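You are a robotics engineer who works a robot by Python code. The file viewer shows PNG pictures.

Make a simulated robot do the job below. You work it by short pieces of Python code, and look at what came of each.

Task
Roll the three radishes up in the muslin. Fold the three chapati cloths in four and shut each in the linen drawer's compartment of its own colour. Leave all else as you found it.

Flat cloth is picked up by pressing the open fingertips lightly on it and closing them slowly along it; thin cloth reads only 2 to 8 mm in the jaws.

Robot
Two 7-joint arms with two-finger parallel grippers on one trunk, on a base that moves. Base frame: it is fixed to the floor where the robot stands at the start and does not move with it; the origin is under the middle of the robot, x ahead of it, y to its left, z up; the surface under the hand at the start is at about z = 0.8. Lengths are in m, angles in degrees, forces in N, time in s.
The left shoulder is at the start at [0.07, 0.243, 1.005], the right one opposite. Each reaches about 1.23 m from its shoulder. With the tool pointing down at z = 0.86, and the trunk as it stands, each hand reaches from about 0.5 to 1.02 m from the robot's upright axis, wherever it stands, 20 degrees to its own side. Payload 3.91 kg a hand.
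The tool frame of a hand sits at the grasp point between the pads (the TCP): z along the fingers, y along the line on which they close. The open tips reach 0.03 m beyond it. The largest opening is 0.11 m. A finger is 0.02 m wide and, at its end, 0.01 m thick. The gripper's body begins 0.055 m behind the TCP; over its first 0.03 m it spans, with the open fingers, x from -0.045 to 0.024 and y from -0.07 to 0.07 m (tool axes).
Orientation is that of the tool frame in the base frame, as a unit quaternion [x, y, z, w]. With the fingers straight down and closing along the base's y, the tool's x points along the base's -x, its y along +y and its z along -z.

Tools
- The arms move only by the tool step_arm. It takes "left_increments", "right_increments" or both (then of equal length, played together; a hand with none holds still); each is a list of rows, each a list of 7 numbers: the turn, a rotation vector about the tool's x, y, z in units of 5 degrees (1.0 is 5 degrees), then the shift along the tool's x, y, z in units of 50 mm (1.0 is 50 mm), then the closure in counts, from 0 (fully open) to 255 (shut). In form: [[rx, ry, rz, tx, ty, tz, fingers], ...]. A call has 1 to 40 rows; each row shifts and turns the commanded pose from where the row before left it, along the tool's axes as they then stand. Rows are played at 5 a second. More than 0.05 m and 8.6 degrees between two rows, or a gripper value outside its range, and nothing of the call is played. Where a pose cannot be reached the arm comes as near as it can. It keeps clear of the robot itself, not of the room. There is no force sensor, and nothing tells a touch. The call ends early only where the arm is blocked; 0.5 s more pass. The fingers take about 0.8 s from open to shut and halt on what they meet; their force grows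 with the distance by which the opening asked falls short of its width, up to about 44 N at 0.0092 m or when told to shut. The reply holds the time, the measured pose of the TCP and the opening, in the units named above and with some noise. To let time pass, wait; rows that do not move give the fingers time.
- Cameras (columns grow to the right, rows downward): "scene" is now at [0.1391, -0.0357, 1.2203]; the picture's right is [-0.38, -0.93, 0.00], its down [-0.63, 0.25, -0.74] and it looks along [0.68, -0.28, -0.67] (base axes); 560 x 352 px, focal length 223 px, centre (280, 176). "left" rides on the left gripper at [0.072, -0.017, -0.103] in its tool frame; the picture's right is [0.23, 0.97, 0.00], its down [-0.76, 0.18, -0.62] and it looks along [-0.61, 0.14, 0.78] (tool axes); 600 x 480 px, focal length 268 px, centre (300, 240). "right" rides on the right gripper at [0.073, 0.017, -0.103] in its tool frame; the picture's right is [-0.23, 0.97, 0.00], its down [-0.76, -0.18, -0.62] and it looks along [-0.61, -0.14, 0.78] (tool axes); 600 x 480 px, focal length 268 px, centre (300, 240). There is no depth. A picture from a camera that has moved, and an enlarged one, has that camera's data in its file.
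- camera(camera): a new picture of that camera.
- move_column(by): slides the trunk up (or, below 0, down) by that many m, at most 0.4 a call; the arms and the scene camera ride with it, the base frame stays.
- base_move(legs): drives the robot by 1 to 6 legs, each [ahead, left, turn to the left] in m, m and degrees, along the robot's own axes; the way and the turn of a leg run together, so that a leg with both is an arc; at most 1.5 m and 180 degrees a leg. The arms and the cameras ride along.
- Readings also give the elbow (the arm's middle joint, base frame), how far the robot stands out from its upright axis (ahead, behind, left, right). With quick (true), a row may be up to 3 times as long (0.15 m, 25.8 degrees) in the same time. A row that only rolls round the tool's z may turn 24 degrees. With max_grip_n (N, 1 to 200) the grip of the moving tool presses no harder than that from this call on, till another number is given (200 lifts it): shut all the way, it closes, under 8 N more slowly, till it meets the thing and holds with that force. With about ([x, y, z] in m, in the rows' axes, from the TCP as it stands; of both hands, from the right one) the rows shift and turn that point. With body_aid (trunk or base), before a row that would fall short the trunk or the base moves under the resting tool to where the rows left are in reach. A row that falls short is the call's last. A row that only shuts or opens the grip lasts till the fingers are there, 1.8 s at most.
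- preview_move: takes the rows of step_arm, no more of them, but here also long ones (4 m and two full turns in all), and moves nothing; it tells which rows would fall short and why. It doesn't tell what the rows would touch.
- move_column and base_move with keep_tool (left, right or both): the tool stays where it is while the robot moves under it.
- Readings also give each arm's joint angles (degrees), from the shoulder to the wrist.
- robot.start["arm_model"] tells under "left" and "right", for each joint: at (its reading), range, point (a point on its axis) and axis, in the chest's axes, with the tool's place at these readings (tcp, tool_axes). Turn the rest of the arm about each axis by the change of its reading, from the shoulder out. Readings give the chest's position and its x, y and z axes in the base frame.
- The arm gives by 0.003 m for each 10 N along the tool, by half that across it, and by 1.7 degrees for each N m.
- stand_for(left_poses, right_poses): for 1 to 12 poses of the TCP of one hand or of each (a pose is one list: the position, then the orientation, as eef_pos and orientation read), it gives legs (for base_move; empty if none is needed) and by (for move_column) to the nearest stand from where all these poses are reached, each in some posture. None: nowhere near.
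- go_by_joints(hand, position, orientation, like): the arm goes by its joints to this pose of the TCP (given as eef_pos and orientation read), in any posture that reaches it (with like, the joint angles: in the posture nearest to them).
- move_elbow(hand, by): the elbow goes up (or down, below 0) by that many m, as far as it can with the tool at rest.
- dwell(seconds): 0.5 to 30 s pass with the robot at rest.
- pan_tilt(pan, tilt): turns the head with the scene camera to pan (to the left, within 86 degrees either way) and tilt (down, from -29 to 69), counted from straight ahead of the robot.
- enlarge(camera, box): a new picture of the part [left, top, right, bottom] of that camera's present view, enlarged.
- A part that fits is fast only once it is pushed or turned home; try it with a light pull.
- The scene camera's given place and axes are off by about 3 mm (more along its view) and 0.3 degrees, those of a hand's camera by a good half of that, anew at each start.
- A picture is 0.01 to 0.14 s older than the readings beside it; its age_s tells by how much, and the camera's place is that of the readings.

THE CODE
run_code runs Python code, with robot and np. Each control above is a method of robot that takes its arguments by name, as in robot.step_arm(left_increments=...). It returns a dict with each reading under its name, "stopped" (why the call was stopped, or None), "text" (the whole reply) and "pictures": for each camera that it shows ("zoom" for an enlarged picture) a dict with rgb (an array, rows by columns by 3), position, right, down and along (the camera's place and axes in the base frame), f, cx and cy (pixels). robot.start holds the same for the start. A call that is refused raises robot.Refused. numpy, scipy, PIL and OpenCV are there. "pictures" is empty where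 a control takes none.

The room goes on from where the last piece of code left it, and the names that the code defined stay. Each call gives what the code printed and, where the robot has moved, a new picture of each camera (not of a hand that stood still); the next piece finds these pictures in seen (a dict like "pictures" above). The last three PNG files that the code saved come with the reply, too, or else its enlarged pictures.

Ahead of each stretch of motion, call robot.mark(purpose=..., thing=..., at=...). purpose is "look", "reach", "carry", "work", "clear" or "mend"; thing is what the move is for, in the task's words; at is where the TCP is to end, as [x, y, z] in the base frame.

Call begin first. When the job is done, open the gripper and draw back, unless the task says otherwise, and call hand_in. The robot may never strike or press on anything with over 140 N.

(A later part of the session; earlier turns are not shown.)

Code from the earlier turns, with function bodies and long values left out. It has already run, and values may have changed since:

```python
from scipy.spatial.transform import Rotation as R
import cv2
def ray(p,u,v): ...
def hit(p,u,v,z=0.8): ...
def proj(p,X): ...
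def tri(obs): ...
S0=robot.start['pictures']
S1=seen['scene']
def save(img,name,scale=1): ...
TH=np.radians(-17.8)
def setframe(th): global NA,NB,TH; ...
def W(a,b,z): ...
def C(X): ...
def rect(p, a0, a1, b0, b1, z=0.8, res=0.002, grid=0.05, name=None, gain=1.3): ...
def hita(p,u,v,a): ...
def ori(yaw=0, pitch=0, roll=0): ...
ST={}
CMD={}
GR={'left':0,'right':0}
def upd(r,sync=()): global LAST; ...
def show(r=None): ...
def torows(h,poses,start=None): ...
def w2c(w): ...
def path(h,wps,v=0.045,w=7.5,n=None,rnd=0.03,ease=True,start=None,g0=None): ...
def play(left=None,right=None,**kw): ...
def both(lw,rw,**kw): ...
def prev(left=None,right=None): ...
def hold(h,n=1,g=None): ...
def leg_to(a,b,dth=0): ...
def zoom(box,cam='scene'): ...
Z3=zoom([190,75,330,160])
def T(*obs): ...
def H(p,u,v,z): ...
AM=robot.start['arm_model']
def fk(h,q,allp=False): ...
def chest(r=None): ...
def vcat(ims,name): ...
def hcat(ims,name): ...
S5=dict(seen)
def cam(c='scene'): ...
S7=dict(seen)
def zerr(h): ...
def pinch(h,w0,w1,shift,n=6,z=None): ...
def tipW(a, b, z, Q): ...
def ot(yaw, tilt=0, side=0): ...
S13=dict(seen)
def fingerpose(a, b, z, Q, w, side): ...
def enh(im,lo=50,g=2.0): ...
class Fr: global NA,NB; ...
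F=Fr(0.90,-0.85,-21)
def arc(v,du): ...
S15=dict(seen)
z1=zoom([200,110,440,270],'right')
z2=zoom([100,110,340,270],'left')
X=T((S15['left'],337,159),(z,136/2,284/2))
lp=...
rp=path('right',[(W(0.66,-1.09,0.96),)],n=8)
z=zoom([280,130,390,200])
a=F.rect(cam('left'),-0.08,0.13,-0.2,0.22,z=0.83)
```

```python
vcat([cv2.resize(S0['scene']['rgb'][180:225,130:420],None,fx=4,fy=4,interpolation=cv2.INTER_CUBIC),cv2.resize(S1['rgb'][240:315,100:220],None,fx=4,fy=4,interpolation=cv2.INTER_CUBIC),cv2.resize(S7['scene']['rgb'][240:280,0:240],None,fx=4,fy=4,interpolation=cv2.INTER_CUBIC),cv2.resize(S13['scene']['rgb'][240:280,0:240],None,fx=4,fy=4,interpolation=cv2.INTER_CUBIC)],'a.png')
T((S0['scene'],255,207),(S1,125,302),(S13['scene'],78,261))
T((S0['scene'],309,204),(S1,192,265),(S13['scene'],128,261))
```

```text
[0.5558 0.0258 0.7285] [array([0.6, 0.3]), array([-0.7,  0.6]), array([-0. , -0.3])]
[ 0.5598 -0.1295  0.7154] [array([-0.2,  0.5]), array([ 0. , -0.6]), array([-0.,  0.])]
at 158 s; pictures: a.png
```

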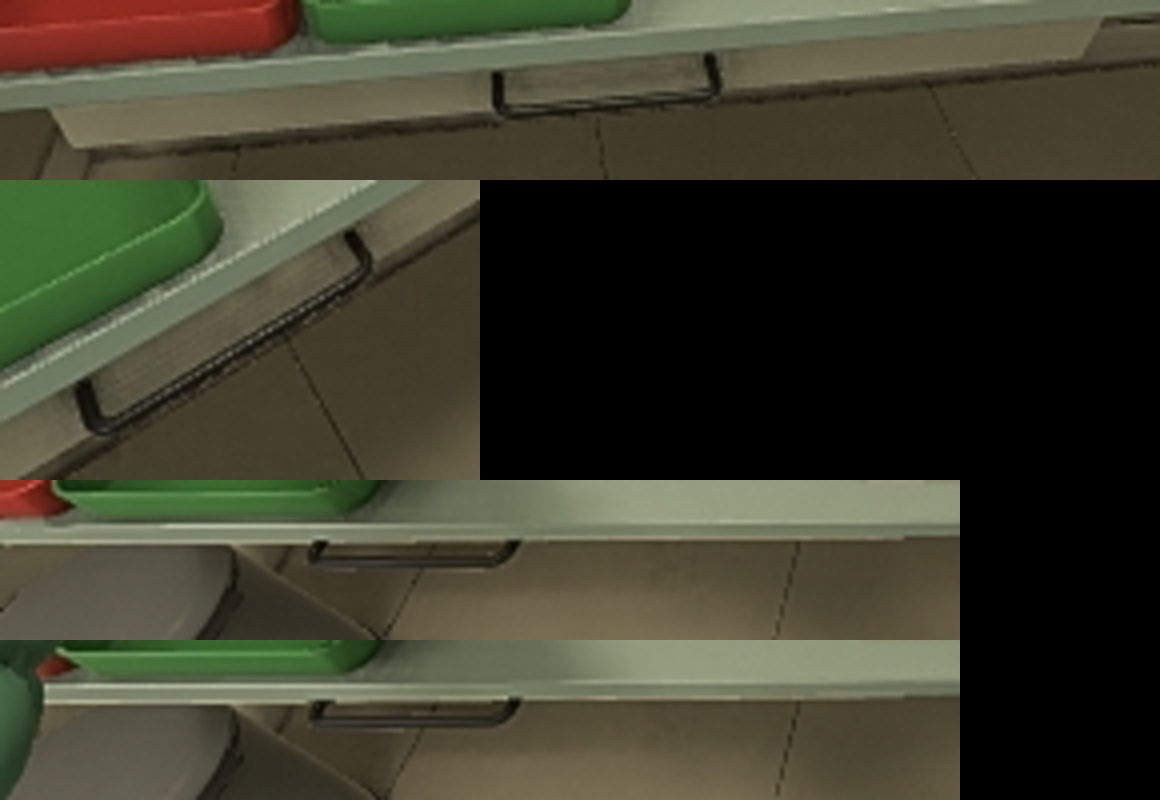

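```python
def prevlong(h,wps):
    poses=[(np.array(w[0]),w[1],GR[h]) for w in wps]
    r=robot.preview_move(**{h+'_increments':torows(h,poses)});print(r['text']);return r
for yaw,t in [(90,70),(-90,70)]:
    print(yaw,t)
    r=prevlong('left',[(W(0.70,-0.45,0.96),ot(yaw*0.3)),(W(0.50,-0.10,0.93),ot(yaw*0.9,20)),(W(0.46,-0.05,0.755),ot(yaw,t)),(W(0.55,-0.05,0.722),ot(yaw,t)),(W(0.20,-0.05,0.722),ot(yaw,t))])
print(r.keys())
from scipy.optimize import least_squares
def ik(h,P,Q,q0,wq=0.002,r=None):
    cp,cR=chest(r);lim=np.array(AM[h]['range']);q0=np.clip(np.array(q0,float),lim[:,0]+1e-3,lim[:,1]-1e-3)
    def f(q):
        p,M=fk(h,q);return np.r_[(cR@p+cp-P)*10,R.from_matrix(Q.as_matrix().T@cR@M).as_rotvec()*2,np.radians(q-q0)*wq*10]
    s=least_squares(f,q0,bounds=(lim[:,0],lim[:,1]))
    p,M,pts=fk(h,s.x,True)
    return s.x,np.linalg.norm(s.fun[:6]),C(cR@pts[3]+cp)
def track(h,poses,q=None,every=1):
    q=q if q is not None else LAST[h+'_joint angles']
    for i,(P,Q,g) in enumerate(poses):
        q,e,el=ik(h,P,Q,q)
        if i%every==0 or i==len(poses)-1 or e>0.02: print(i,C(P).round(2),q.round(0),'%.3f'%e,'elb',el.round(2))
    return q
for yaw in (90,):
    lp=path('left',[(W(0.70,-0.45,0.96),ot(yaw*0.3)),(W(0.50,-0.10,0.93),ot(yaw*0.9,20)),(W(0.46,-0.05,0.755),ot(yaw,70)),(W(0.55,-0.05,0.722),),(W(0.20,-0.05,0.722),)])
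    track('left',lp,every=3)
```

```text
90 70
left hand would fall short: row 3, 4, 5 (row 3: joint 3, 5 at its end (1 is at the shoulder); short by 0.039 m and 10.0 degrees; another posture of the arm reaches the last pose; with body_aid the robot looks for a place from which the rows are in reach)
-90 70
left hand would fall short: row 2, 3, 4, 5 (row 2: joint 3, 7 at its end (1 is at the shoulder); short by 0.181 m and 26.0 degrees; another posture of the arm reaches the last pose; with body_aid the robot looks for a place from which the rows are in reach)
dict_keys(['stopped', 'text', 'left hand would fall short', 'pictures'])
0 [ 0.92 -0.84  0.94] [  81.    5.  -88.   74.  -99.   89. -129.] 0.000 elb [ 0.7  -0.39  1.15]
3 [ 0.85 -0.72  0.95] [  80.   19.  -87.   94.  -99.   90. -111.] 0.000 elb [ 0.68 -0.25  1.14]
6 [ 0.79 -0.61  0.95] [  79.   33.  -86.  109. -100.   91.  -95.] 0.000 elb [ 0.63 -0.13  1.14]
9 [ 0.72 -0.49  0.96] [  77.   47.  -85.  122. -100.   90.  -84.] 0.000 elb [ 0.55 -0.02  1.15]
12 [ 0.66 -0.38  0.95] [  75.   64.  -85.  132. -104.   85.  -74.] 0.000 elb [0.43 0.08 1.17]
15 [ 0.59 -0.26  0.94] [  71.   84.  -85.  140. -110.   75.  -66.] 0.000 elb [0.26 0.14 1.21]
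18 [ 0.53 -0.15  0.93] [  69.  103.  -90.  142. -116.   60.  -61.] 0.000 elb [0.09 0.14 1.26]
21 [ 0.49 -0.09  0.89] [  72.  113. -106.  140. -137.   39.  -49.] 0.000 elb [-0.01  0.12  1.28]
24 [ 0.47 -0.07  0.81] [ 106.  128. -143.  134. -164.   22.  -47.] 0.000 elb [-0.13  0.04  1.12]
25 [ 0.47 -0.06  0.79] [ 111.  134. -147.  130. -164.   14.  -53.] 0.083 elb [-0.16  0.01  1.07]
26 [ 0.46 -0.05  0.76] [ 121.  147. -147.  126. -113.   14. -112.] 0.205 elb [-0.19 -0.08  0.98]
27 [ 0.49 -0.05  0.74] [ 125.  147. -147.  123. -104.   18. -121.] 0.384 elb [-0.18 -0.08  0.95]
28 [ 0.53 -0.05  0.73] [ 132.  147. -147.  120. -103.   25. -122.] 0.568 elb [-0.14 -0.08  0.92]
29 [ 0.53 -0.05  0.72] [ 131.  147. -147.  120. -101.   25. -124.] 0.602 elb [-0.15 -0.08  0.92]
30 [ 0.48 -0.05  0.72] [ 125.  147. -147.  122.  -97.   19. -128.] 0.502 elb [-0.18 -0.08  0.95]
31 [ 0.44 -0.05  0.72] [ 119.  147. -147.  123.  -88.   14. -137.] 0.427 elb [-0.21 -0.08  0.99]
32 [ 0.4  -0.05  0.72] [ 113.  147. -147.  123.  -66.   10. -159.] 0.380 elb [-0.23 -0.08  1.03]
33 [ 0.35 -0.05  0.72] [ 107.  147. -147.  125.  -53.    7. -172.] 0.373 elb [-0.25 -0.08  1.07]
34 [ 0.31 -0.05  0.72] [ 102.  147. -147.  126.  -52.    4. -172.] 0.449 elb [-0.26 -0.08  1.11]
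35 [ 0.26 -0.05  0.72] [  97.  147. -147.  128.  -52.    2. -172.] 0.573 elb [-0.27 -0.08  1.15]
36 [ 0.22 -0.05  0.72] [  92.  147. -147.  128.  -52.    1. -172.] 0.719 elb [-0.27 -0.08  1.19]
37 [ 0.2  -0.05  0.72] [  90.  147. -147.  129.  -52.    0. -172.] 0.788 elb [-0.28 -0.08  1.2 ]
at 158 s; pictures: scene
```

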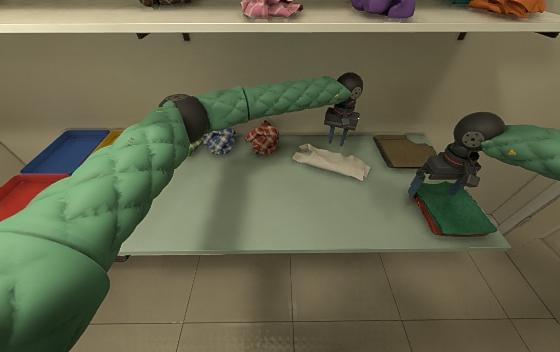

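```python
print(LAST['chest position'],C(LAST['chest position']),LAST['chest axes'])
def fake(a,b,zc=1.232,dth=0):
    Rz=R.from_euler('z',TH+np.radians(dth)).as_matrix()
    return {'chest position':W(a,b,zc)+Rz@np.array([0.012,0,0]),'chest axes':Rz.T}
def trk(h,poses,q,r,every=4):
    worst=0;qs=[]
    for i,(P,Q,g) in enumerate(poses):
        q,e,el=ik(h,P,Q,q,r=r);worst=max(worst,e);qs.append(q)
        if every and (i%every==0 or i==len(poses)-1): print('  ',i,C(P).round(2),q.round(0),'%.3f'%e,'elb',el.round(2))
    return q,worst
for st in [(-0.25,-0.45),(-0.15,-0.62)]:
  for yaw in (90,-90):
    r=fake(*st);print(st,yaw)
    P0=W(0.46,-0.05,0.755);Q=ot(yaw,68)
    q,e,el=ik('left',P0,Q,[40,40,-50,110,0,-50,0 if yaw<0 else 120],r=r)
    poses=path('left',[(W(0.555,-0.05,0.722),),(W(0.19,-0.05,0.722),)],start=(P0,Q))
    trk('left',poses,q,r,5)
```

```text
[-0.0721, -0.6452, 1.2323] [ 0.1041 -0.6408  1.2323] [[0.9621, -0.2725, -0.0091], [0.2726, 0.9621, 0.0049], [0.0074, -0.0072, 0.9999]]
(-0.25, -0.45) 90
   0 [ 0.48 -0.05  0.75] [ -1.  45. -20. 110.  -7. -36. 144.] 0.000 elb [-0.14  0.16  0.84]
   5 [ 0.42 -0.05  0.72] [-10.  44. -16. 114. -13. -34. 146.] 0.000 elb [-0.21  0.16  0.83]
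   10 [ 0.21 -0.05  0.72] [-41.  38.  -0. 130. -26. -27. 150.] 0.000 elb [-0.42  0.13  0.89]
   11 [ 0.19 -0.05  0.72] [-44.  37.   1. 131. -27. -26. 150.] 0.000 elb [-0.45  0.12  0.89]
(-0.25, -0.45) -90
   0 [ 0.48 -0.05  0.75] [ 22.  62. -56. 110. -22. -42.   1.] 0.000 elb [-0.05  0.26  0.98]
   5 [ 0.42 -0.05  0.72] [ 15.  65. -56. 114. -29. -44.   7.] 0.000 elb [-0.09  0.27  0.99]
   10 [ 0.21 -0.05  0.72] [ -3.  77. -60. 130. -49. -58.  23.] 0.000 elb [-0.16  0.31  1.07]
   11 [ 0.19 -0.05  0.72] [ -4.  77. -60. 131. -52. -59.  25.] 0.000 elb [-0.17  0.32  1.08]
(-0.15, -0.62) 90
   0 [ 0.48 -0.05  0.75] [-23.  49.   4. 111.  10. -21. 129.] 0.000 elb [-0.18  0.03  0.89]
   5 [ 0.42 -0.05  0.72] [-32.  45.   9. 114.   8. -17. 128.] 0.000 elb [-0.24  0.01  0.89]
   10 [ 0.21 -0.05  0.72] [-60.  35.  24. 124.   5.  -4. 126.] 0.000 elb [-0.43 -0.05  0.98]
   11 [ 0.19 -0.05  0.72] [-62.  34.  25. 124.   5.  -3. 126.] 0.000 elb [-0.45 -0.06  0.99]
(-0.15, -0.62) -90
   0 [ 0.48 -0.05  0.75] [ 18.  82. -63. 111. -43. -35.  33.] 0.000 elb [-0.03  0.16  1.13]
   5 [ 0.42 -0.05  0.72] [ 13.  84. -66. 113. -52. -40.  41.] 0.000 elb [-0.04  0.16  1.15]
   10 [ 0.21 -0.05  0.72] [  1.  94. -78. 124. -70. -60.  55.] 0.000 elb [-0.07  0.17  1.23]
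   11 [ 0.19 -0.05  0.72] [  0.  94. -80. 124. -71. -62.  55.] 0.000 elb [-0.07  0.17  1.24]
at 158 s; pictures: none, as the robot has not moved
```

```python
for st in [(0.094,-0.636),(0.0,-0.636)]:
  for hd,t in [(0,68),(25,68)]:
    r=fake(*st);print(st,hd)
    P0=W(0.46,-0.05,0.755);Q=R.from_euler('z',np.radians(hd))*ot(-90,t)
    q,e,el=ik('left',P0,Q,[20,80,-60,115,-30,-40,20],r=r)
    poses=path('left',[(W(0.555,-0.05,0.722),),(W(0.19,-0.05,0.722),)],start=(P0,Q))
    trk('left',poses,q,r,4)
print('place')
r=fake(0.094,-0.636)
for a,b in [(0.3,-0.3),(0.5,-0.3),(0.3,0.05),(0.5,0.05),(0.3,0.25),(0.5,0.25)]:
    for yaw in (0,-90):
        q,e,el=ik('left',W(a,b,0.72),ot(yaw),[50,80,-80,115,60,-70,60+yaw],r=r);print(a,b,yaw,q.round(0),round(e,3),el.round(2))
```

```text
(0.094, -0.636) 0
   0 [ 0.48 -0.05  0.75] [  6.  96. -79. 124. -68. -56.  56.] 0.000 elb [0.17 0.15 1.26]
   4 [ 0.46 -0.05  0.72] [  5.  94. -81. 122. -70. -58.  57.] 0.000 elb [0.17 0.15 1.24]
   8 [ 0.29 -0.05  0.72] [ -4.  96. -92. 124. -83. -76.  61.] 0.000 elb [0.17 0.15 1.25]
   11 [ 0.19 -0.05  0.72] [-10.  93. -99. 121. -89. -87.  62.] 0.000 elb [0.16 0.15 1.23]
(0.094, -0.636) 25
   0 [ 0.48 -0.05  0.75] [  7.  91. -77. 129. -43. -74.  46.] 0.000 elb [0.18 0.15 1.21]
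   4 [ 0.46 -0.05  0.72] [  5.  90. -78. 127. -46. -76.  48.] 0.000 elb [0.18 0.15 1.19]
   8 [ 0.29 -0.05  0.72] [ -6.  92. -89. 129. -60. -90.  58.] 0.000 elb [0.17 0.15 1.21]
   11 [ 0.19 -0.05  0.72] [-12.  90. -96. 127. -68. -99.  63.] 0.000 elb [0.15 0.15 1.19]
(0.0, -0.636) 0
   0 [ 0.48 -0.05  0.75] [ 11.  92. -72. 120. -59. -47.  50.] 0.000 elb [0.09 0.15 1.22]
   4 [ 0.46 -0.05  0.72] [  9.  91. -74. 119. -63. -49.  52.] 0.000 elb [0.09 0.15 1.21]
   8 [ 0.29 -0.05  0.72] [  0.  96. -85. 124. -76. -66.  59.] 0.000 elb [0.08 0.15 1.25]
   11 [ 0.19 -0.05  0.72] [ -6.  96. -92. 124. -83. -77.  61.] 0.000 elb [0.07 0.15 1.25]
(0.0, -0.636) 25
   0 [ 0.48 -0.05  0.75] [ 10.  87. -69. 124. -34. -68.  38.] 0.000 elb [0.1  0.15 1.17]
   4 [ 0.46 -0.05  0.72] [  9.  86. -71. 123. -38. -69.  40.] 0.000 elb [0.1  0.15 1.16]
   8 [ 0.29 -0.05  0.72] [ -2.  91. -81. 129. -52. -82.  53.] 0.000 elb [0.08 0.15 1.21]
   11 [ 0.19 -0.05  0.72] [ -8.  92. -88. 129. -61. -91.  59.] 0.000 elb [0.07 0.15 1.21]
place
0.3 -0.3 0 [ 25.  82. -92. 144.  31. -63.  76.] 0.304 [0.22 0.14 1.13]
0.3 -0.3 -90 [ 25.  82. -92. 144.  31. -63. -14.] 0.304 [0.21 0.14 1.13]
0.5 -0.3 0 [ 42.  74. -86. 134.  50. -71.  67.] 0.0 [0.3  0.12 1.09]
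0.5 -0.3 -90 [ 42.  74. -86. 134.  50. -71. -23.] 0.0 [0.3  0.12 1.09]
0.3 0.05 0 [  36.  110. -100.  123.   62.  -31.   27.] 0.0 [0.07 0.13 1.35]
0.3 0.05 -90 [  36.  110. -100.  123.   62.  -31.  -63.] 0.0 [0.07 0.13 1.35]
0.5 0.05 0 [ 44.  97. -89. 113.  75. -48.  22.] 0.0 [0.15 0.15 1.25]
0.5 0.05 -90 [ 44.  97. -89. 113.  75. -48. -68.] 0.0 [0.15 0.15 1.25]
0.3 0.25 0 [  59.  111. -113.  100.   95.  -38.  -17.] 0.001 [0.02 0.13 1.3 ]
0.3 0.25 -90 [  59.  111. -113.  100.   95.  -38. -107.] 0.001 [0.02 0.13 1.3 ]
0.5 0.25 0 [ 48.  97. -92.  90.  96. -47. -10.] 0.001 [0.14 0.15 1.25]
0.5 0.25 -90 [  48.   97.  -92.   90.   96.  -47. -100.] 0.001 [0.14 0.15 1.25]
at 158 s; pictures: none, as the robot has not moved
```

```python
def simj(h,q0,q1,n=10):
    cp,cR=chest()
    for t in np.linspace(0,1,n+1):
        q=np.array(q0)*(1-t)+np.array(q1)*t;p,M,pts=fk(h,q,True)
        print('%.1f'%t,'tip',C(cR@(p+M[:,2]*0.03)+cp).round(2),'wrist',C(cR@pts[5]+cp).round(2),'elb',C(cR@pts[3]+cp).round(2))
Pp=W(0.43,-0.05,0.83);Qp=ot(-90,55)
qt,e,el=ik('left',Pp,Qp,[10,96,-79,124,-50,-56,45]);print(qt,e)
simj('left',LAST['left_joint angles'],qt)
```

```text
[  8.7028 110.8558 -81.4887 135.1882 -59.9713 -45.6339  54.5593] 0.00014365491074477908
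0.0 tip [ 0.92 -0.86  0.92] wrist [ 0.92 -0.86  1.14] elb [ 0.7  -0.4   1.16]
0.1 tip [ 0.91 -0.79  0.83] wrist [ 0.93 -0.74  1.05] elb [ 0.68 -0.3   1.09]
0.2 tip [ 0.89 -0.72  0.76] wrist [ 0.91 -0.62  0.96] elb [ 0.63 -0.2   1.04]
0.3 tip [ 0.85 -0.64  0.7 ] wrist [ 0.86 -0.5   0.88] elb [ 0.57 -0.11  1.  ]
0.4 tip [ 0.8  -0.55  0.66] wrist [ 0.78 -0.39  0.82] elb [ 0.49 -0.03  0.99]
0.5 tip [ 0.75 -0.46  0.64] wrist [ 0.69 -0.3   0.78] elb [0.4  0.04 1.01]
0.6 tip [ 0.69 -0.37  0.64] wrist [ 0.6  -0.22  0.77] elb [0.32 0.09 1.05]
0.7 tip [ 0.63 -0.28  0.65] wrist [ 0.5  -0.15  0.78] elb [0.24 0.13 1.11]
0.8 tip [ 0.56 -0.19  0.69] wrist [ 0.41 -0.1   0.82] elb [0.19 0.15 1.2 ]
0.9 tip [ 0.51 -0.11  0.74] wrist [ 0.33 -0.06  0.87] elb [0.16 0.14 1.29]
1.0 tip [ 0.45 -0.05  0.81] wrist [ 0.27 -0.05  0.94] elb [0.15 0.12 1.39]
at 158 s; pictures: none, as the robot has not moved
```

```python
robot.mark(purpose='reach',thing='linen drawer handle',at=list(W(0.555,-0.05,0.722)))
lp=path('left',[(W(0.66,-0.45,1.02),ot(0),w2c(0.045))],v=0.048)
play(lp)
Pp=W(0.50,-0.10,0.99);Qp=ot(-90,30)
qt,e,el=ik('left',Pp,Qp,[30,100,-79,135,0,-56,20]);print(qt,e,el)
simj('left',LAST['left_joint angles'],qt,5)
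def gbj(h,P,Q,like):
    r=robot.go_by_joints(hand=h,position=[float(x) for x in P],orientation=[float(x) for x in Q.as_quat()],like=[float(x) for x in like])
    upd(r);CMD[h]=(np.array(P),Q);return r
try:
    r=gbj('left',Pp,Qp,qt);print(r['text'][:300]);show()
except robot.Refused as e: print('refused',e)
```

```text
[  1.1926 133.7773 -47.5502 144.      15.8887 -16.1204  12.8311] 0.06292337049668854 [0.1816 0.0194 1.5858]
0.0 tip [ 0.65 -0.45  1.  ] wrist [ 0.65 -0.44  1.22] elb [0.5  0.03 1.18]
0.2 tip [ 0.56 -0.43  0.96] wrist [ 0.62 -0.32  1.14] elb [0.36 0.11 1.15]
0.4 tip [ 0.52 -0.39  0.97] wrist [ 0.56 -0.21  1.09] elb [0.22 0.15 1.2 ]
0.6 tip [ 0.53 -0.32  0.98] wrist [ 0.48 -0.14  1.09] elb [0.13 0.14 1.31]
0.8 tip [ 0.54 -0.21  0.97] wrist [ 0.43 -0.1   1.12] elb [0.12 0.1  1.45]
1.0 tip [ 0.52 -0.1   0.96] wrist [ 0.41 -0.09  1.15] elb [0.18 0.02 1.59]
refused it found no way there; nothing moved
at 162 s; pictures: scene, left
```

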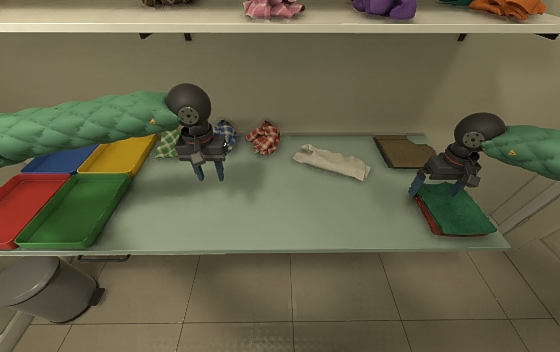

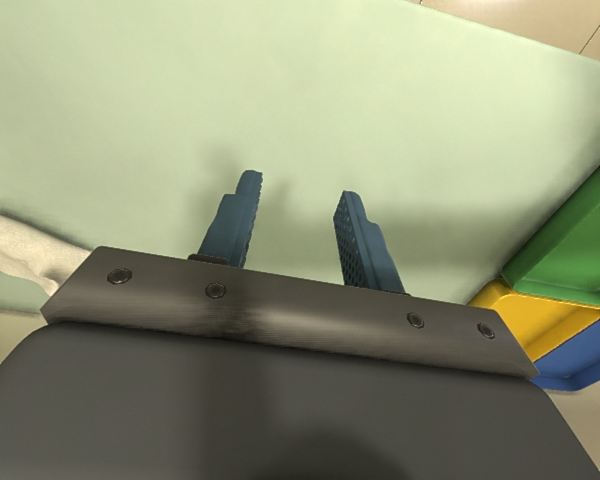

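```python
zh=zoom([60,235,150,280]);save(zh['rgb'],'a.png',1.5)
for P,Q in [(W(0.60,-0.05,0.97),ot(-90,25)),(W(0.56,-0.02,0.96),ot(-90,20)),(W(0.52,0.0,0.93),ot(-90,25))]:
    qt,e,el=ik('left',P,Q,[50,95,-85,130,40,-56,0]);print(qt.round(0),round(e,3),el)
    simj('left',LAST['left_joint angles'],qt,5)
```

```text
[ 56. 105. -73. 131.  70. -51. -54.] 0.001 [0.0842 0.1415 1.2983]
0.0 tip [ 0.65 -0.45  1.  ] wrist [ 0.65 -0.44  1.22] elb [0.5  0.03 1.18]
0.2 tip [ 0.59 -0.5   1.03] wrist [ 0.65 -0.36  1.19] elb [0.42 0.08 1.17]
0.4 tip [ 0.64 -0.49  1.11] wrist [ 0.64 -0.27  1.16] elb [0.33 0.12 1.18]
0.6 tip [ 0.74 -0.37  1.12] wrist [ 0.61 -0.19  1.14] elb [0.24 0.14 1.2 ]
0.8 tip [ 0.75 -0.18  1.04] wrist [ 0.57 -0.12  1.14] elb [0.16 0.15 1.24]
1.0 tip [ 0.61 -0.05  0.94] wrist [ 0.52 -0.05  1.14] elb [0.08 0.14 1.3 ]
[ 55. 109. -76. 130.  76. -51. -61.] 0.001 [0.0535 0.1331 1.3182]
0.0 tip [ 0.65 -0.45  1.  ] wrist [ 0.65 -0.44  1.22] elb [0.5  0.03 1.18]
0.2 tip [ 0.59 -0.49  1.02] wrist [ 0.65 -0.35  1.18] elb [0.41 0.09 1.17]
0.4 tip [ 0.64 -0.47  1.11] wrist [ 0.64 -0.26  1.15] elb [0.32 0.13 1.18]
0.6 tip [ 0.74 -0.34  1.11] wrist [ 0.6  -0.17  1.13] elb [0.22 0.15 1.21]
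0.8 tip [ 0.73 -0.15  1.02] wrist [ 0.55 -0.09  1.13] elb [0.13 0.15 1.26]
1.0 tip [ 0.57 -0.02  0.93] wrist [ 0.49 -0.02  1.14] elb [0.05 0.13 1.32]
[ 47. 114. -78. 132.  69. -36. -59.] 0.001 [0.0305 0.1176 1.3656]
0.0 tip [ 0.65 -0.45  1.  ] wrist [ 0.65 -0.44  1.22] elb [0.5  0.03 1.18]
0.2 tip [ 0.57 -0.47  1.  ] wrist [ 0.65 -0.34  1.16] elb [0.4  0.09 1.17]
0.4 tip [ 0.6  -0.45  1.06] wrist [ 0.62 -0.24  1.12] elb [0.3  0.13 1.18]
0.6 tip [ 0.69 -0.34  1.06] wrist [ 0.57 -0.15  1.09] elb [0.19 0.15 1.22]
0.8 tip [ 0.68 -0.15  0.98] wrist [ 0.51 -0.07  1.09] elb [0.1  0.15 1.28]
1.0 tip [ 0.53 -0.    0.9 ] wrist [ 0.44 -0.    1.1 ] elb [0.03 0.12 1.37]
at 162 s; pictures: a.png
```

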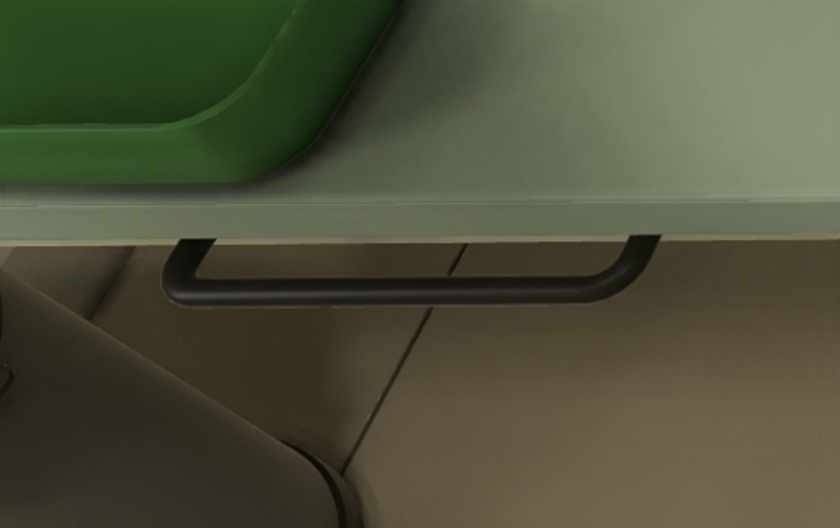

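```python
Pp,Qp=W(0.52,0.0,0.94),ot(-90,25)
qt,e,el=ik('left',Pp,Qp,[47,114,-78,132,69,-36,-59])
r=gbj('left',Pp,Qp,qt);show()
lp=path('left',[(W(0.45,-0.04,0.83),ot(-90,50)),(W(0.47,-0.05,0.757),ot(-90,68))])
track('left',lp,every=2);r=prev(lp)
```

```text
left abz [ 0.5202 -0.0003  0.9395] err [ 0.0002 -0.0003 -0.0005] 0.2deg w 0.044 q [43.7, 116.2, -74.9, 132.1, 70.5, -33.9, -58.8] elb [0.0313 0.11   1.3871]
right abz [ 0.6588 -1.0876  0.9631] err [-0.0012  0.0024  0.0031] 0.2deg w 0.1099 q [65.2, 81.5, -73.0, 126.0, -97.6, 85.6, -136.0] elb [ 0.2671 -1.4066  1.1956]
t 167.1 stopped None base [-0.0807, -0.6379, -15.6] trunk [-0.678, 0.262]
0 [ 0.51 -0.01  0.92] [ 47. 115. -81. 133.  60. -31. -51.] 0.000 elb [0.02 0.12 1.37]
2 [ 0.47 -0.03  0.86] [  75.  118. -116.  135.   21.  -24.  -32.] 0.000 elb [-0.06  0.11  1.27]
4 [ 0.46 -0.04  0.8 ] [ 105.  129. -144.  131.    1.  -16.  -32.] 0.000 elb [-0.15  0.04  1.11]
6 [ 0.47 -0.05  0.76] [  85.  106. -147.  125.  -70.  -40.   47.] 0.000 elb [0.03 0.14 1.21]
every row is in reach
at 167 s; pictures: scene, left
```

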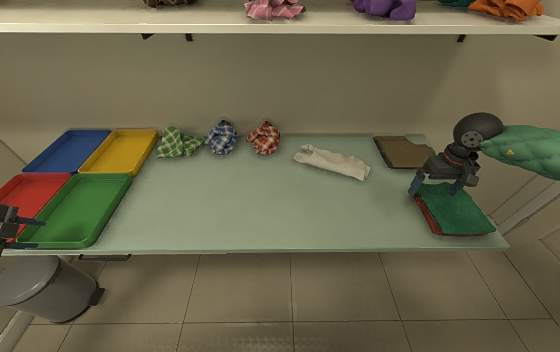

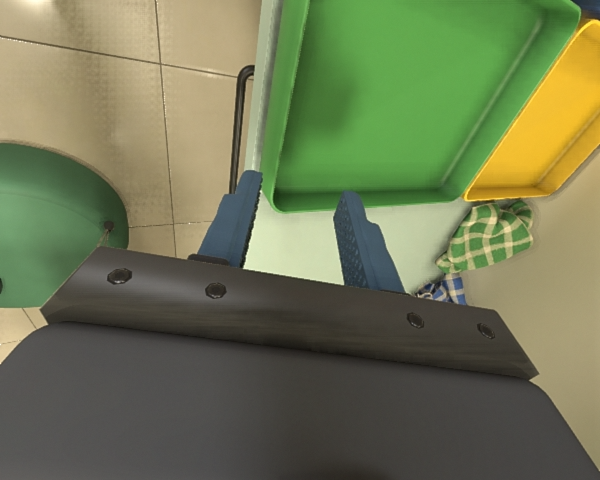

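```python
SH0=seen['left']
lp=path('left',[(W(0.455,-0.04,0.83),ot(-90,50)),(W(0.475,-0.05,0.755),ot(-90,68))],v=0.025,w=5)
r=prev(lp);play(lp);show()
```

```text
every row is in reach
left abz [ 0.4737 -0.0494  0.7527] err [-0.0013  0.0006 -0.0023] 0.4deg w 0.044 q [83.5, 105.7, -146.0, 125.2, -70.8, -41.0, 48.9] elb [0.0353 0.1352 1.2177]
right abz [ 0.6589 -1.0877  0.963 ] err [-0.0011  0.0023  0.003 ] 0.2deg w 0.1099 q [65.6, 81.5, -73.3, 125.9, -97.5, 85.6, -136.0] elb [ 0.2668 -1.4082  1.1939]
t 170.6 stopped None base [-0.0807, -0.6379, -15.6] trunk [-0.678, 0.262]
at 171 s; pictures: scene, left
```

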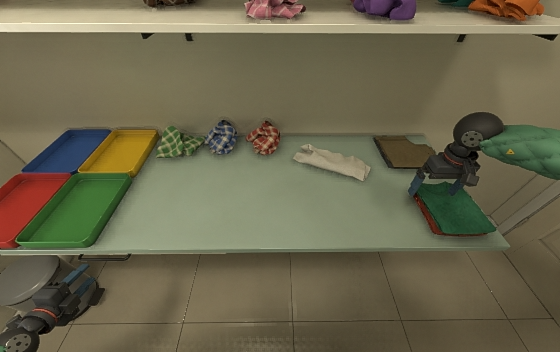

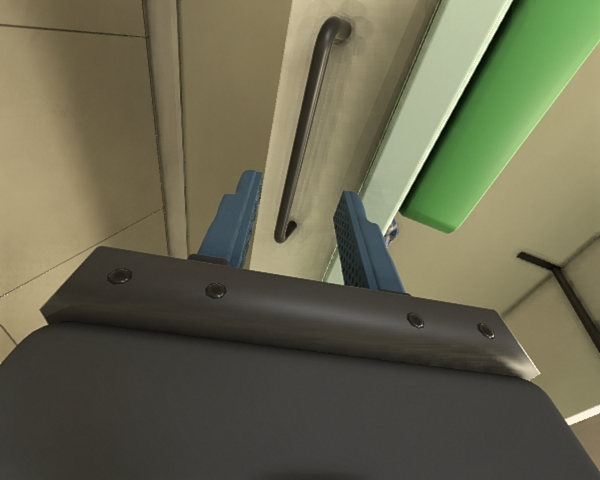

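```python
SH1=seen['left']
def line_az(obs):
    # a bar along b: each pixel gives a ray; solve for (a,z)
    A=[];B=[]
    for p,u,v in obs:
        o,d=ray(p,u,v);o=C(o);d=C(d);n=np.array([-d[2],d[0]]);n/=np.linalg.norm(n);A.append(n);B.append(n@[o[0],o[2]])
    x=np.linalg.lstsq(np.array(A),np.array(B),rcond=None)[0];return x,np.array(A)@x-B
print(line_az([(SH1,319,60),(SH1,303,130),(SH1,287,205),(SH0,240,100),(SH0,234,170),(zh,250/1.5,293/1.5),(zh,550/1.5,290/1.5)]))
print(line_az([(SH1,319,60),(SH1,303,130),(SH1,287,205),(SH0,240,100),(SH0,234,170)]))
print(hita(SH1,326,28,0.553),hita(SH1,280,237,0.553))
o=hita(SH1,342,29,0.60);print('post',o,hita(SH1,291,229,0.60))
print('slab lower edge',hita(SH1,400,90,0.553),'upper',hita(SH1,450,110,0.553))
```

```text
(array([0.5562, 0.7185]), array([ 0.001 ,  0.0008, -0.0005,  0.0036,  0.0034, -0.0036, -0.0042]))
(array([0.5523, 0.7193]), array([ 0.0006,  0.0003, -0.0009,  0.0001, -0.0001]))
[0.553  0.0263 0.7182] [ 0.553  -0.1238  0.7206]
post [0.6    0.0288 0.7143] [ 0.6    -0.1458  0.716 ]
slab lower edge [0.553  0.0094 0.769 ] upper [0.553  0.0078 0.7983]
at 171 s; pictures: none, as the robot has not moved
```

```python
robot.mark(purpose='reach',thing='linen drawer handle',at=list(W(0.539,-0.049,0.7255)))
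play(path('left',[(W(0.51,-0.049,0.738),None,w2c(0.036)),(W(0.540,-0.049,0.726),)],v=0.02));show()
play(hold('left',1,255),max_grip_n=30);show()
robot.mark(purpose='work',thing='linen drawer',at=list(W(0.32,-0.049,0.726)))
lp=path('left',[(W(0.32,-0.049,0.726),)],v=0.025)
r=prev(lp);play(lp);show()
```

```text
left abz [ 0.54   -0.0497  0.7254] err [-0.     -0.0007 -0.0006] 0.2deg w 0.036 q [69.8, 93.2, -134.2, 119.8, -65.0, -48.4, 52.0] elb [0.1549 0.1498 1.2104]
right abz [ 0.6585 -1.0878  0.9633] err [-0.0015  0.0022  0.0033] 0.4deg w 0.1099 q [65.6, 81.6, -73.4, 126.1, -97.5, 85.5, -136.0] elb [ 0.2688 -1.4066  1.1929]
t 172.2 stopped None base [-0.0807, -0.6379, -15.6] trunk [-0.678, 0.262]
left abz [ 0.5395 -0.0475  0.7256] err [-0.0005  0.0015 -0.0004] 0.3deg w 0.0095 q [69.8, 93.3, -134.1, 119.7, -64.9, -48.2, 52.2] elb [0.1546 0.1512 1.2099]
right abz [ 0.6588 -1.0874  0.9632] err [-0.0012  0.0026  0.0032] 0.2deg w 0.1099 q [65.6, 81.6, -73.4, 126.0, -97.5, 85.5, -136.0] elb [ 0.2689 -1.4082  1.1937]
t 173.6 stopped None base [-0.0807, -0.6379, -15.6] trunk [-0.678, 0.262]
every row is in reach
left abz [ 0.323  -0.0499  0.7254] err [ 0.003  -0.0009 -0.0006] 0.6deg w 0.0095 q [34.4, 97.8, -124.2, 123.9, -83.3, -68.2, 60.8] elb [0.1256 0.147  1.2543]
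right abz [ 0.659  -1.0873  0.963 ] err [-0.001   0.0027  0.003 ] 0.2deg w 0.1099 q [65.5, 81.5, -73.5, 126.0, -97.6, 85.4, -136.0] elb [ 0.2693 -1.4072  1.1971]
t 176.0 stopped None base [-0.0807, -0.6379, -15.6] trunk [-0.678, 0.262]
at 176 s; pictures: scene, left
```

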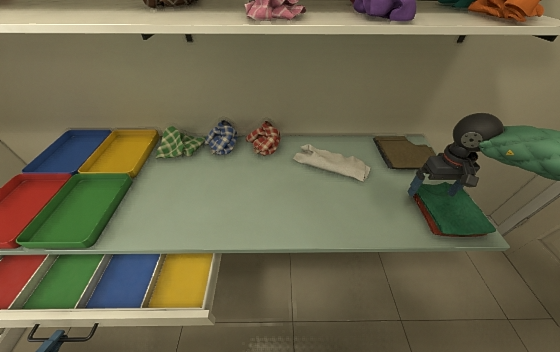

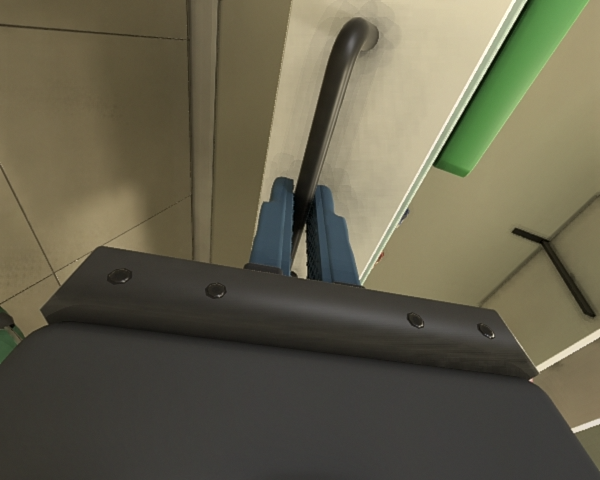

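```python
for a in (0.27,0.235):
    play(path('left',[(W(a,-0.049,0.726),)],v=0.018));e=C(ST['left'][0]-CMD['left'][0]);print(a,e,LAST['left_grip_width'])
    if e[0]>0.006:break
show()
zd=zoom([0,230,230,352]);save(zd['rgb'],'a.png',2)
```

```text
0.27 [ 0.0047 -0.0001 -0.0011] 0.0095
0.235 [ 0.0033 -0.001   0.0007] 0.0095
left abz [ 0.2383 -0.05    0.7267] err [ 0.0033 -0.001   0.0007] 0.5deg w 0.0095 q [24.6, 96.3, -125.7, 122.7, -88.5, -78.9, 62.3] elb [0.1332 0.149  1.2506]
right abz [ 0.659  -1.088   0.9628] err [-0.001   0.002   0.0028] 0.2deg w 0.1099 q [65.6, 81.5, -73.4, 126.0, -97.5, 85.6, -136.0] elb [ 0.2671 -1.4063  1.1946]
t 178.2 stopped None base [-0.0807, -0.6379, -15.6] trunk [-0.678, 0.262]
at 178 s; pictures: scene, left, a.png
```

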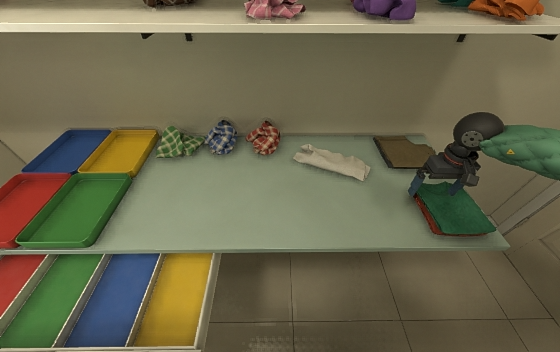

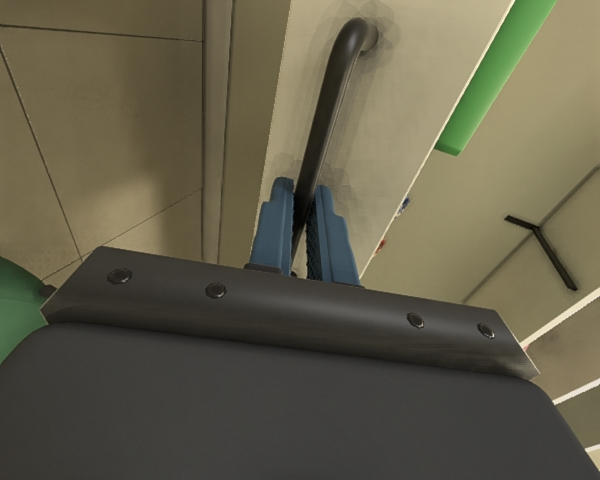

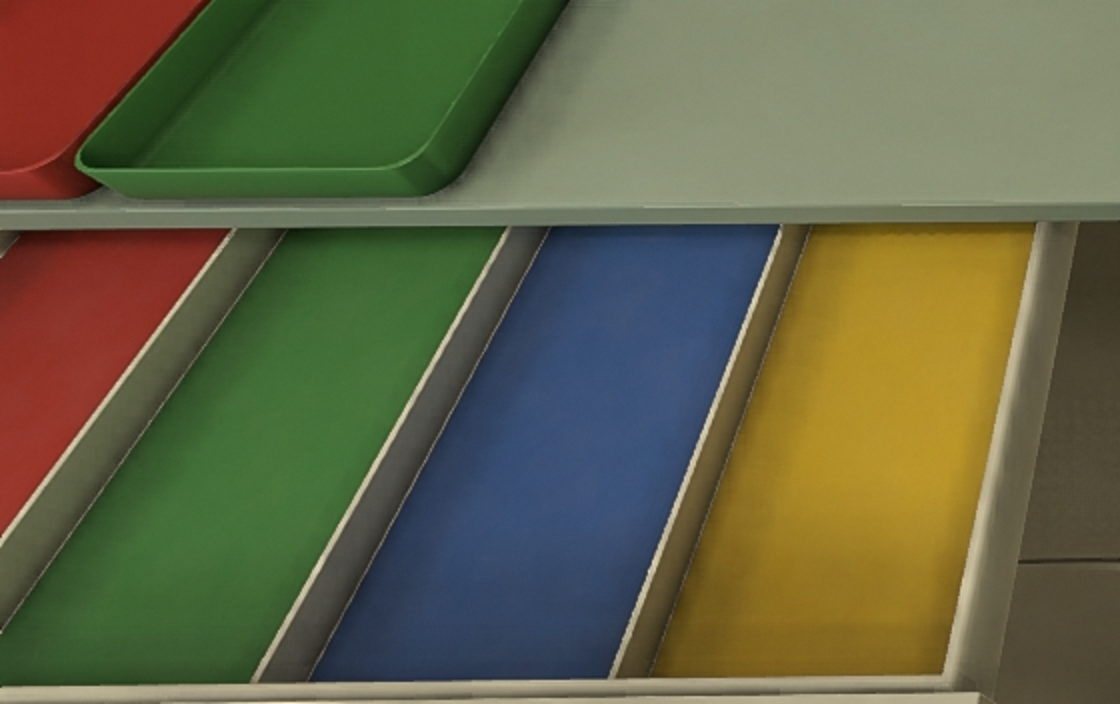

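```python
for a in (0.21,0.185):
    play(path('left',[(W(a,-0.049,0.726),)],v=0.015));e=C(ST['left'][0]-CMD['left'][0]);print(a,e,LAST['left_grip_width'])
    if e[0]>0.0065:break
show()
for zz in (0.68,0.70,0.72,0.74,0.76):
    print(zz,[H(zd,u/2,v/2,zz).round(3)[:2] for u,v in [(257,680),(310,680),(613,676),(652,676),(945,675),(510,227),(780,226),(1040,223)]])
```

```text
0.21 [ 0.0031 -0.0009 -0.0017] 0.0095
0.185 [ 0.0031 -0.0013 -0.0002] 0.0095
left abz [ 0.1881 -0.0503  0.7258] err [ 0.0031 -0.0013 -0.0002] 0.5deg w 0.0095 q [15.8, 94.1, -123.9, 121.2, -90.5, -85.8, 62.6] elb [0.1452 0.1467 1.2336]
right abz [ 0.6588 -1.088   0.963 ] err [-0.0012  0.002   0.003 ] 0.2deg w 0.1099 q [65.5, 81.5, -73.4, 126.0, -97.5, 85.5, -136.0] elb [ 0.2727 -1.408   1.1955]
t 180.1 stopped None base [-0.0807, -0.6379, -15.6] trunk [-0.678, 0.262]
0.68 [array([ 0.332, -0.013]), array([ 0.332, -0.043]), array([ 0.333, -0.212]), array([ 0.333, -0.234]), array([ 0.333, -0.399]), array([ 0.599, -0.009]), array([ 0.599, -0.207]), array([ 0.601, -0.398])]
0.7 [array([ 0.33 , -0.029]), array([ 0.33 , -0.058]), array([ 0.331, -0.223]), array([ 0.331, -0.245]), array([ 0.33 , -0.405]), array([ 0.589, -0.025]), array([ 0.589, -0.218]), array([ 0.591, -0.404])]
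0.72 [array([ 0.327, -0.046]), array([ 0.327, -0.074]), array([ 0.328, -0.234]), array([ 0.328, -0.255]), array([ 0.328, -0.412]), array([ 0.58 , -0.042]), array([ 0.58 , -0.229]), array([ 0.581, -0.41 ])]
0.74 [array([ 0.324, -0.062]), array([ 0.324, -0.089]), array([ 0.325, -0.246]), array([ 0.325, -0.266]), array([ 0.325, -0.418]), array([ 0.57 , -0.058]), array([ 0.57 , -0.241]), array([ 0.572, -0.416])]
0.76 [array([ 0.322, -0.078]), array([ 0.322, -0.105]), array([ 0.323, -0.257]), array([ 0.323, -0.276]), array([ 0.322, -0.424]), array([ 0.56 , -0.074]), array([ 0.56 , -0.252]), array([ 0.562, -0.423])]
at 180 s; pictures: scene, left
```

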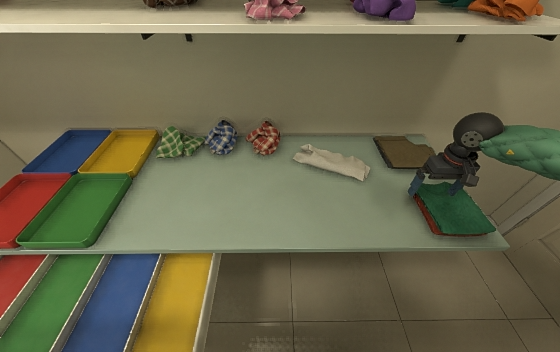

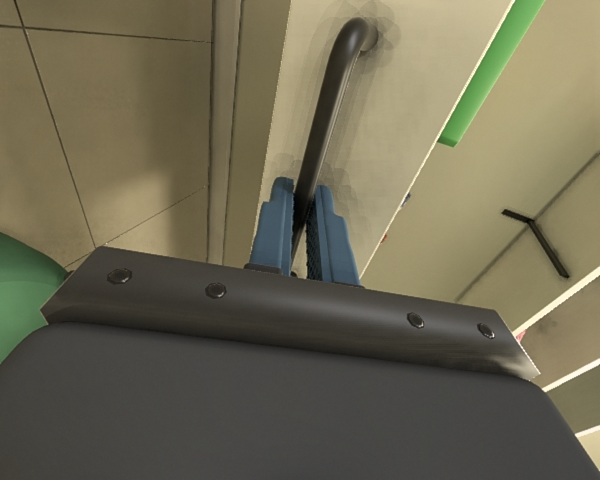

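```python
zb=zoom([198,112,248,162]);zr_=zoom([240,112,290,162]);zg=zoom([150,115,210,165])
hcat([enh(zb['rgb'],10,1.8)[:,100:460],enh(zr_['rgb'],10,1.8)[:,100:460],enh(zg['rgb'],10,1.8)[:,60:500]],'a.png')
hcat([cv2.resize(S5['right']['rgb'][120:310,120:330],None,fx=3,fy=3,interpolation=cv2.INTER_CUBIC),cv2.resize(S5['right']['rgb'][100:290,370:580],None,fx=3,fy=3,interpolation=cv2.INTER_CUBIC)],'b.png')
save(Z3['rgb'][40:220,10:380],'c.png',3)
```

```text
at 180 s; pictures: a.png, b.png, c.png
```

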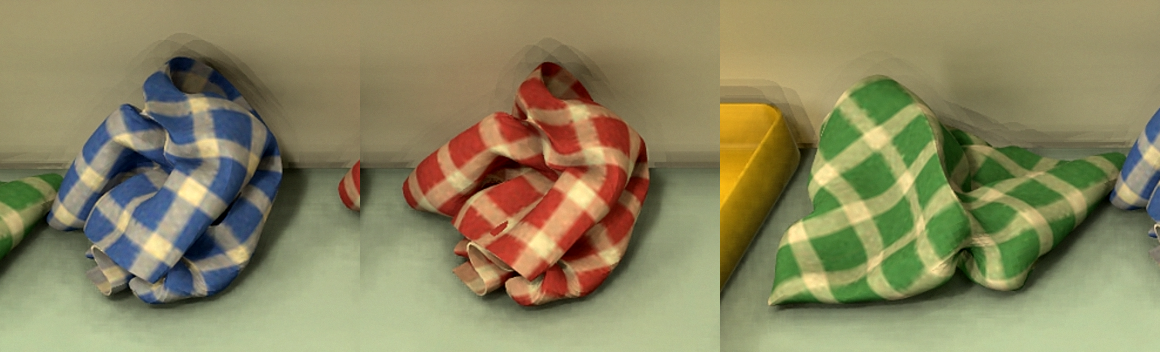

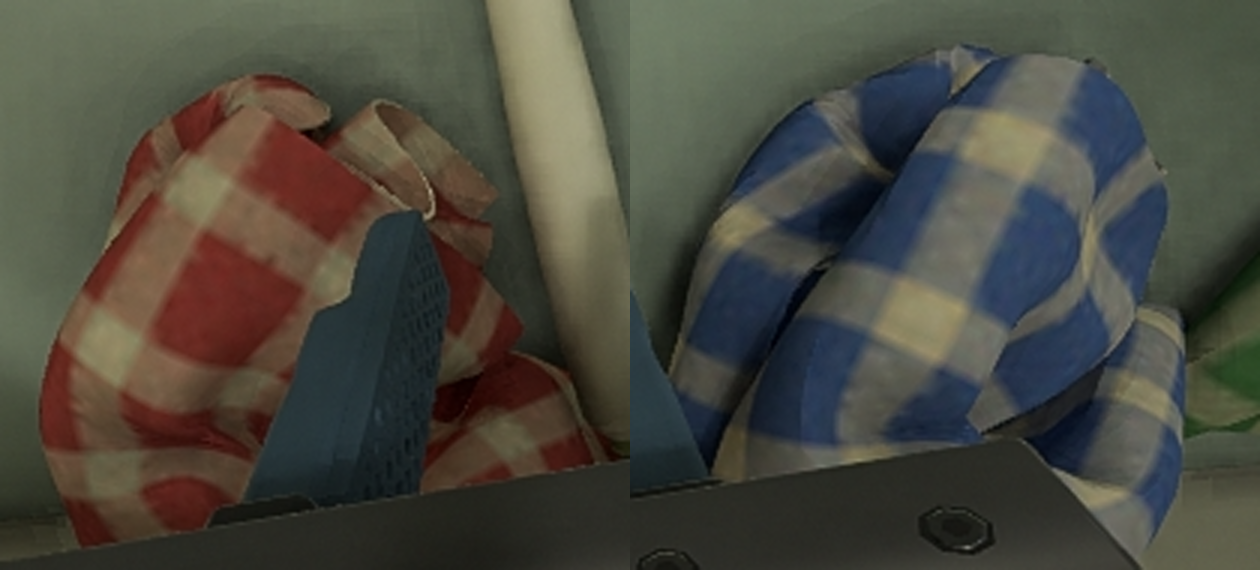

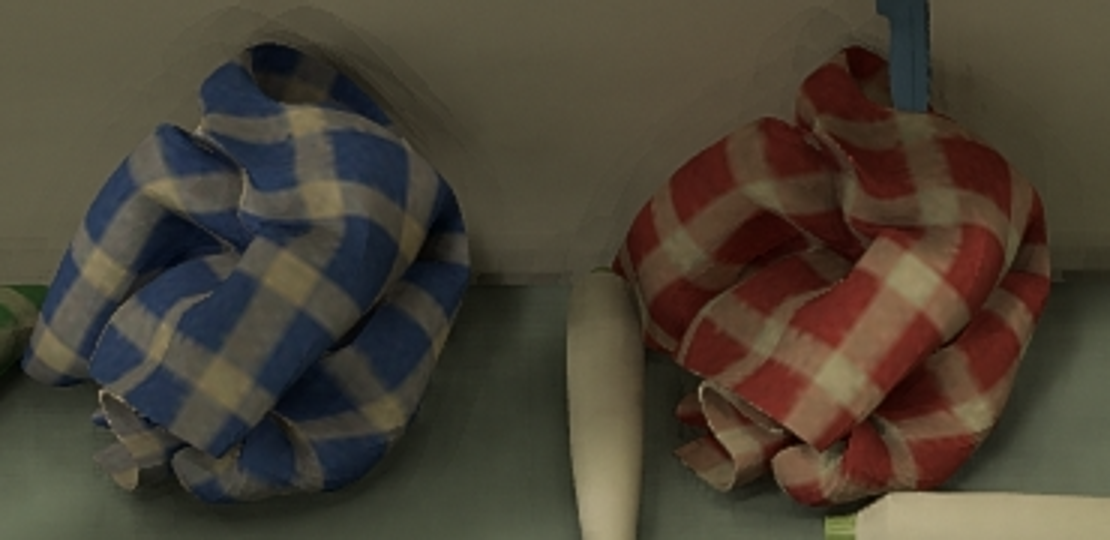

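```python
print(H(zg,110,303,0.803),H(SH0,467,208,0.803))
T((zg,110,303),(SH0,467,208))
a=rect(zg,0.92,1.2,-0.35,-0.03,z=0.805,res=0.0006,gain=1.6)
b=rect(SH0,0.92,1.2,-0.35,-0.03,z=0.805,res=0.0006,gain=1.1)
hcat([a,b],'a.png')
# shelf front edge
sc=seen['scene']
print(line_az([(sc,200,33),(sc,350,33),(S1,300,14.5),(S1,240,9)]))
save(S1['rgb'][0:50,100:400],'b.png',4)
```

```text
[ 0.9833 -0.0903  0.803 ] [ 0.9529 -0.1054  0.803 ]
[ 0.9631 -0.1045  0.8084] [array([ 6.8, 14.8]), array([6.1, 1. ])]
(array([0.8808, 1.301 ]), array([-0.0001,  0.0001,  0.001 , -0.001 ]))
at 180 s; pictures: a.png, b.png
```

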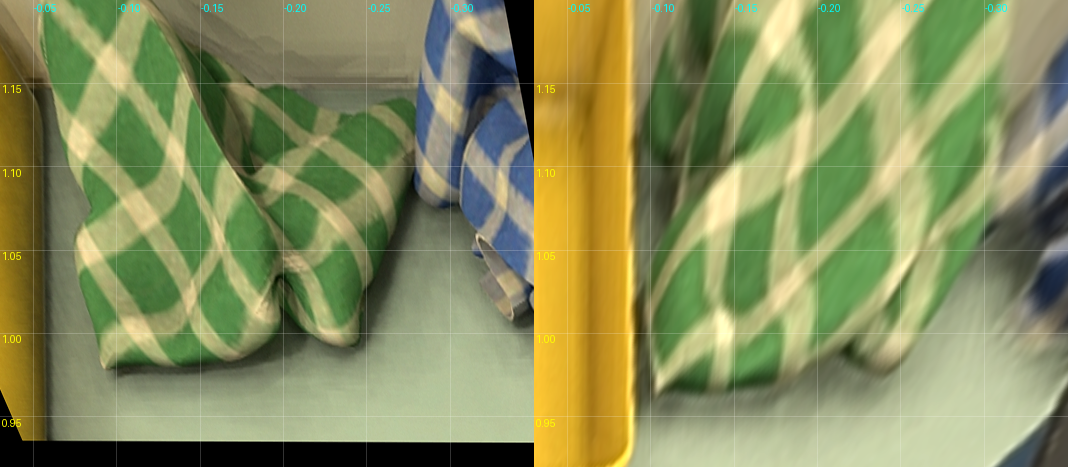

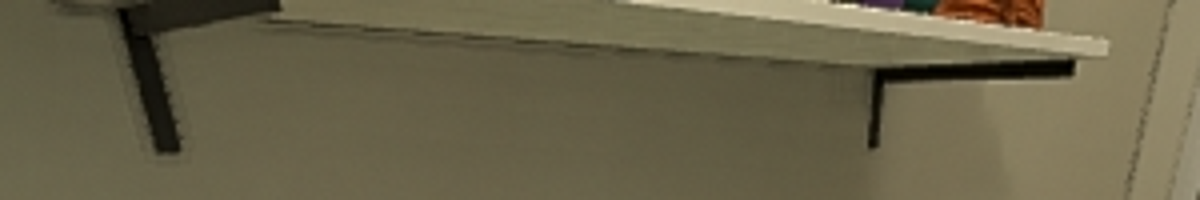

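```python
robot.mark(purpose='clear',thing='linen drawer handle',at=list(W(0.15,-0.049,0.745)))
play(hold('left',1,w2c(0.04)),max_grip_n=200)
lp=path('left',[(W(0.15,-0.049,0.742),),(W(0.17,-0.02,0.83),ot(-90,66)),(W(0.45,0.02,0.95),ot(-90,45)),(W(0.72,-0.06,0.97),ot(-90,10)),(W(0.965,-0.125,0.93),ot(-90,0),w2c(0.07))],v=0.045,w=6)
print(len(lp));track('left',lp,every=3);r=prev(lp)
```

```text
23
0 [ 0.16 -0.05  0.74] [  14.   95. -125.  122.  -92.  -88.   62.] 0.000 elb [0.14 0.15 1.24]
3 [ 0.19 -0.02  0.84] [  12.  112. -117.  131.  -94.  -75.   68.] 0.000 elb [0.11 0.13 1.39]
6 [0.32 0.   0.89] [ 11. 123. -97. 137. -81. -50.  72.] 0.000 elb [0.1  0.09 1.49]
9 [0.44 0.02 0.94] [  7. 129. -73. 136. -63. -28.  72.] 0.000 elb [0.13 0.05 1.55]
12 [ 0.56 -0.01  0.96] [-18. 139. -42. 131. -41. -14.  74.] 0.000 elb [ 0.31 -0.01  1.6 ]
15 [ 0.69 -0.05  0.97] [-31. 147. -22. 119. -35.  10.  86.] 0.000 elb [ 0.42 -0.08  1.6 ]
18 [ 0.82 -0.09  0.95] [-43. 147.  -6. 102. -37.  28.  94.] 0.000 elb [ 0.49 -0.09  1.54]
21 [ 0.95 -0.12  0.93] [-57. 147.  11.  82. -39.  45.  97.] 0.000 elb [ 0.56 -0.1   1.45]
22 [ 0.97 -0.13  0.93] [-60. 147.  14.  78. -40.  48.  97.] 0.000 elb [ 0.57 -0.1   1.43]
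every row is in reach
at 182 s; pictures: scene, left
```

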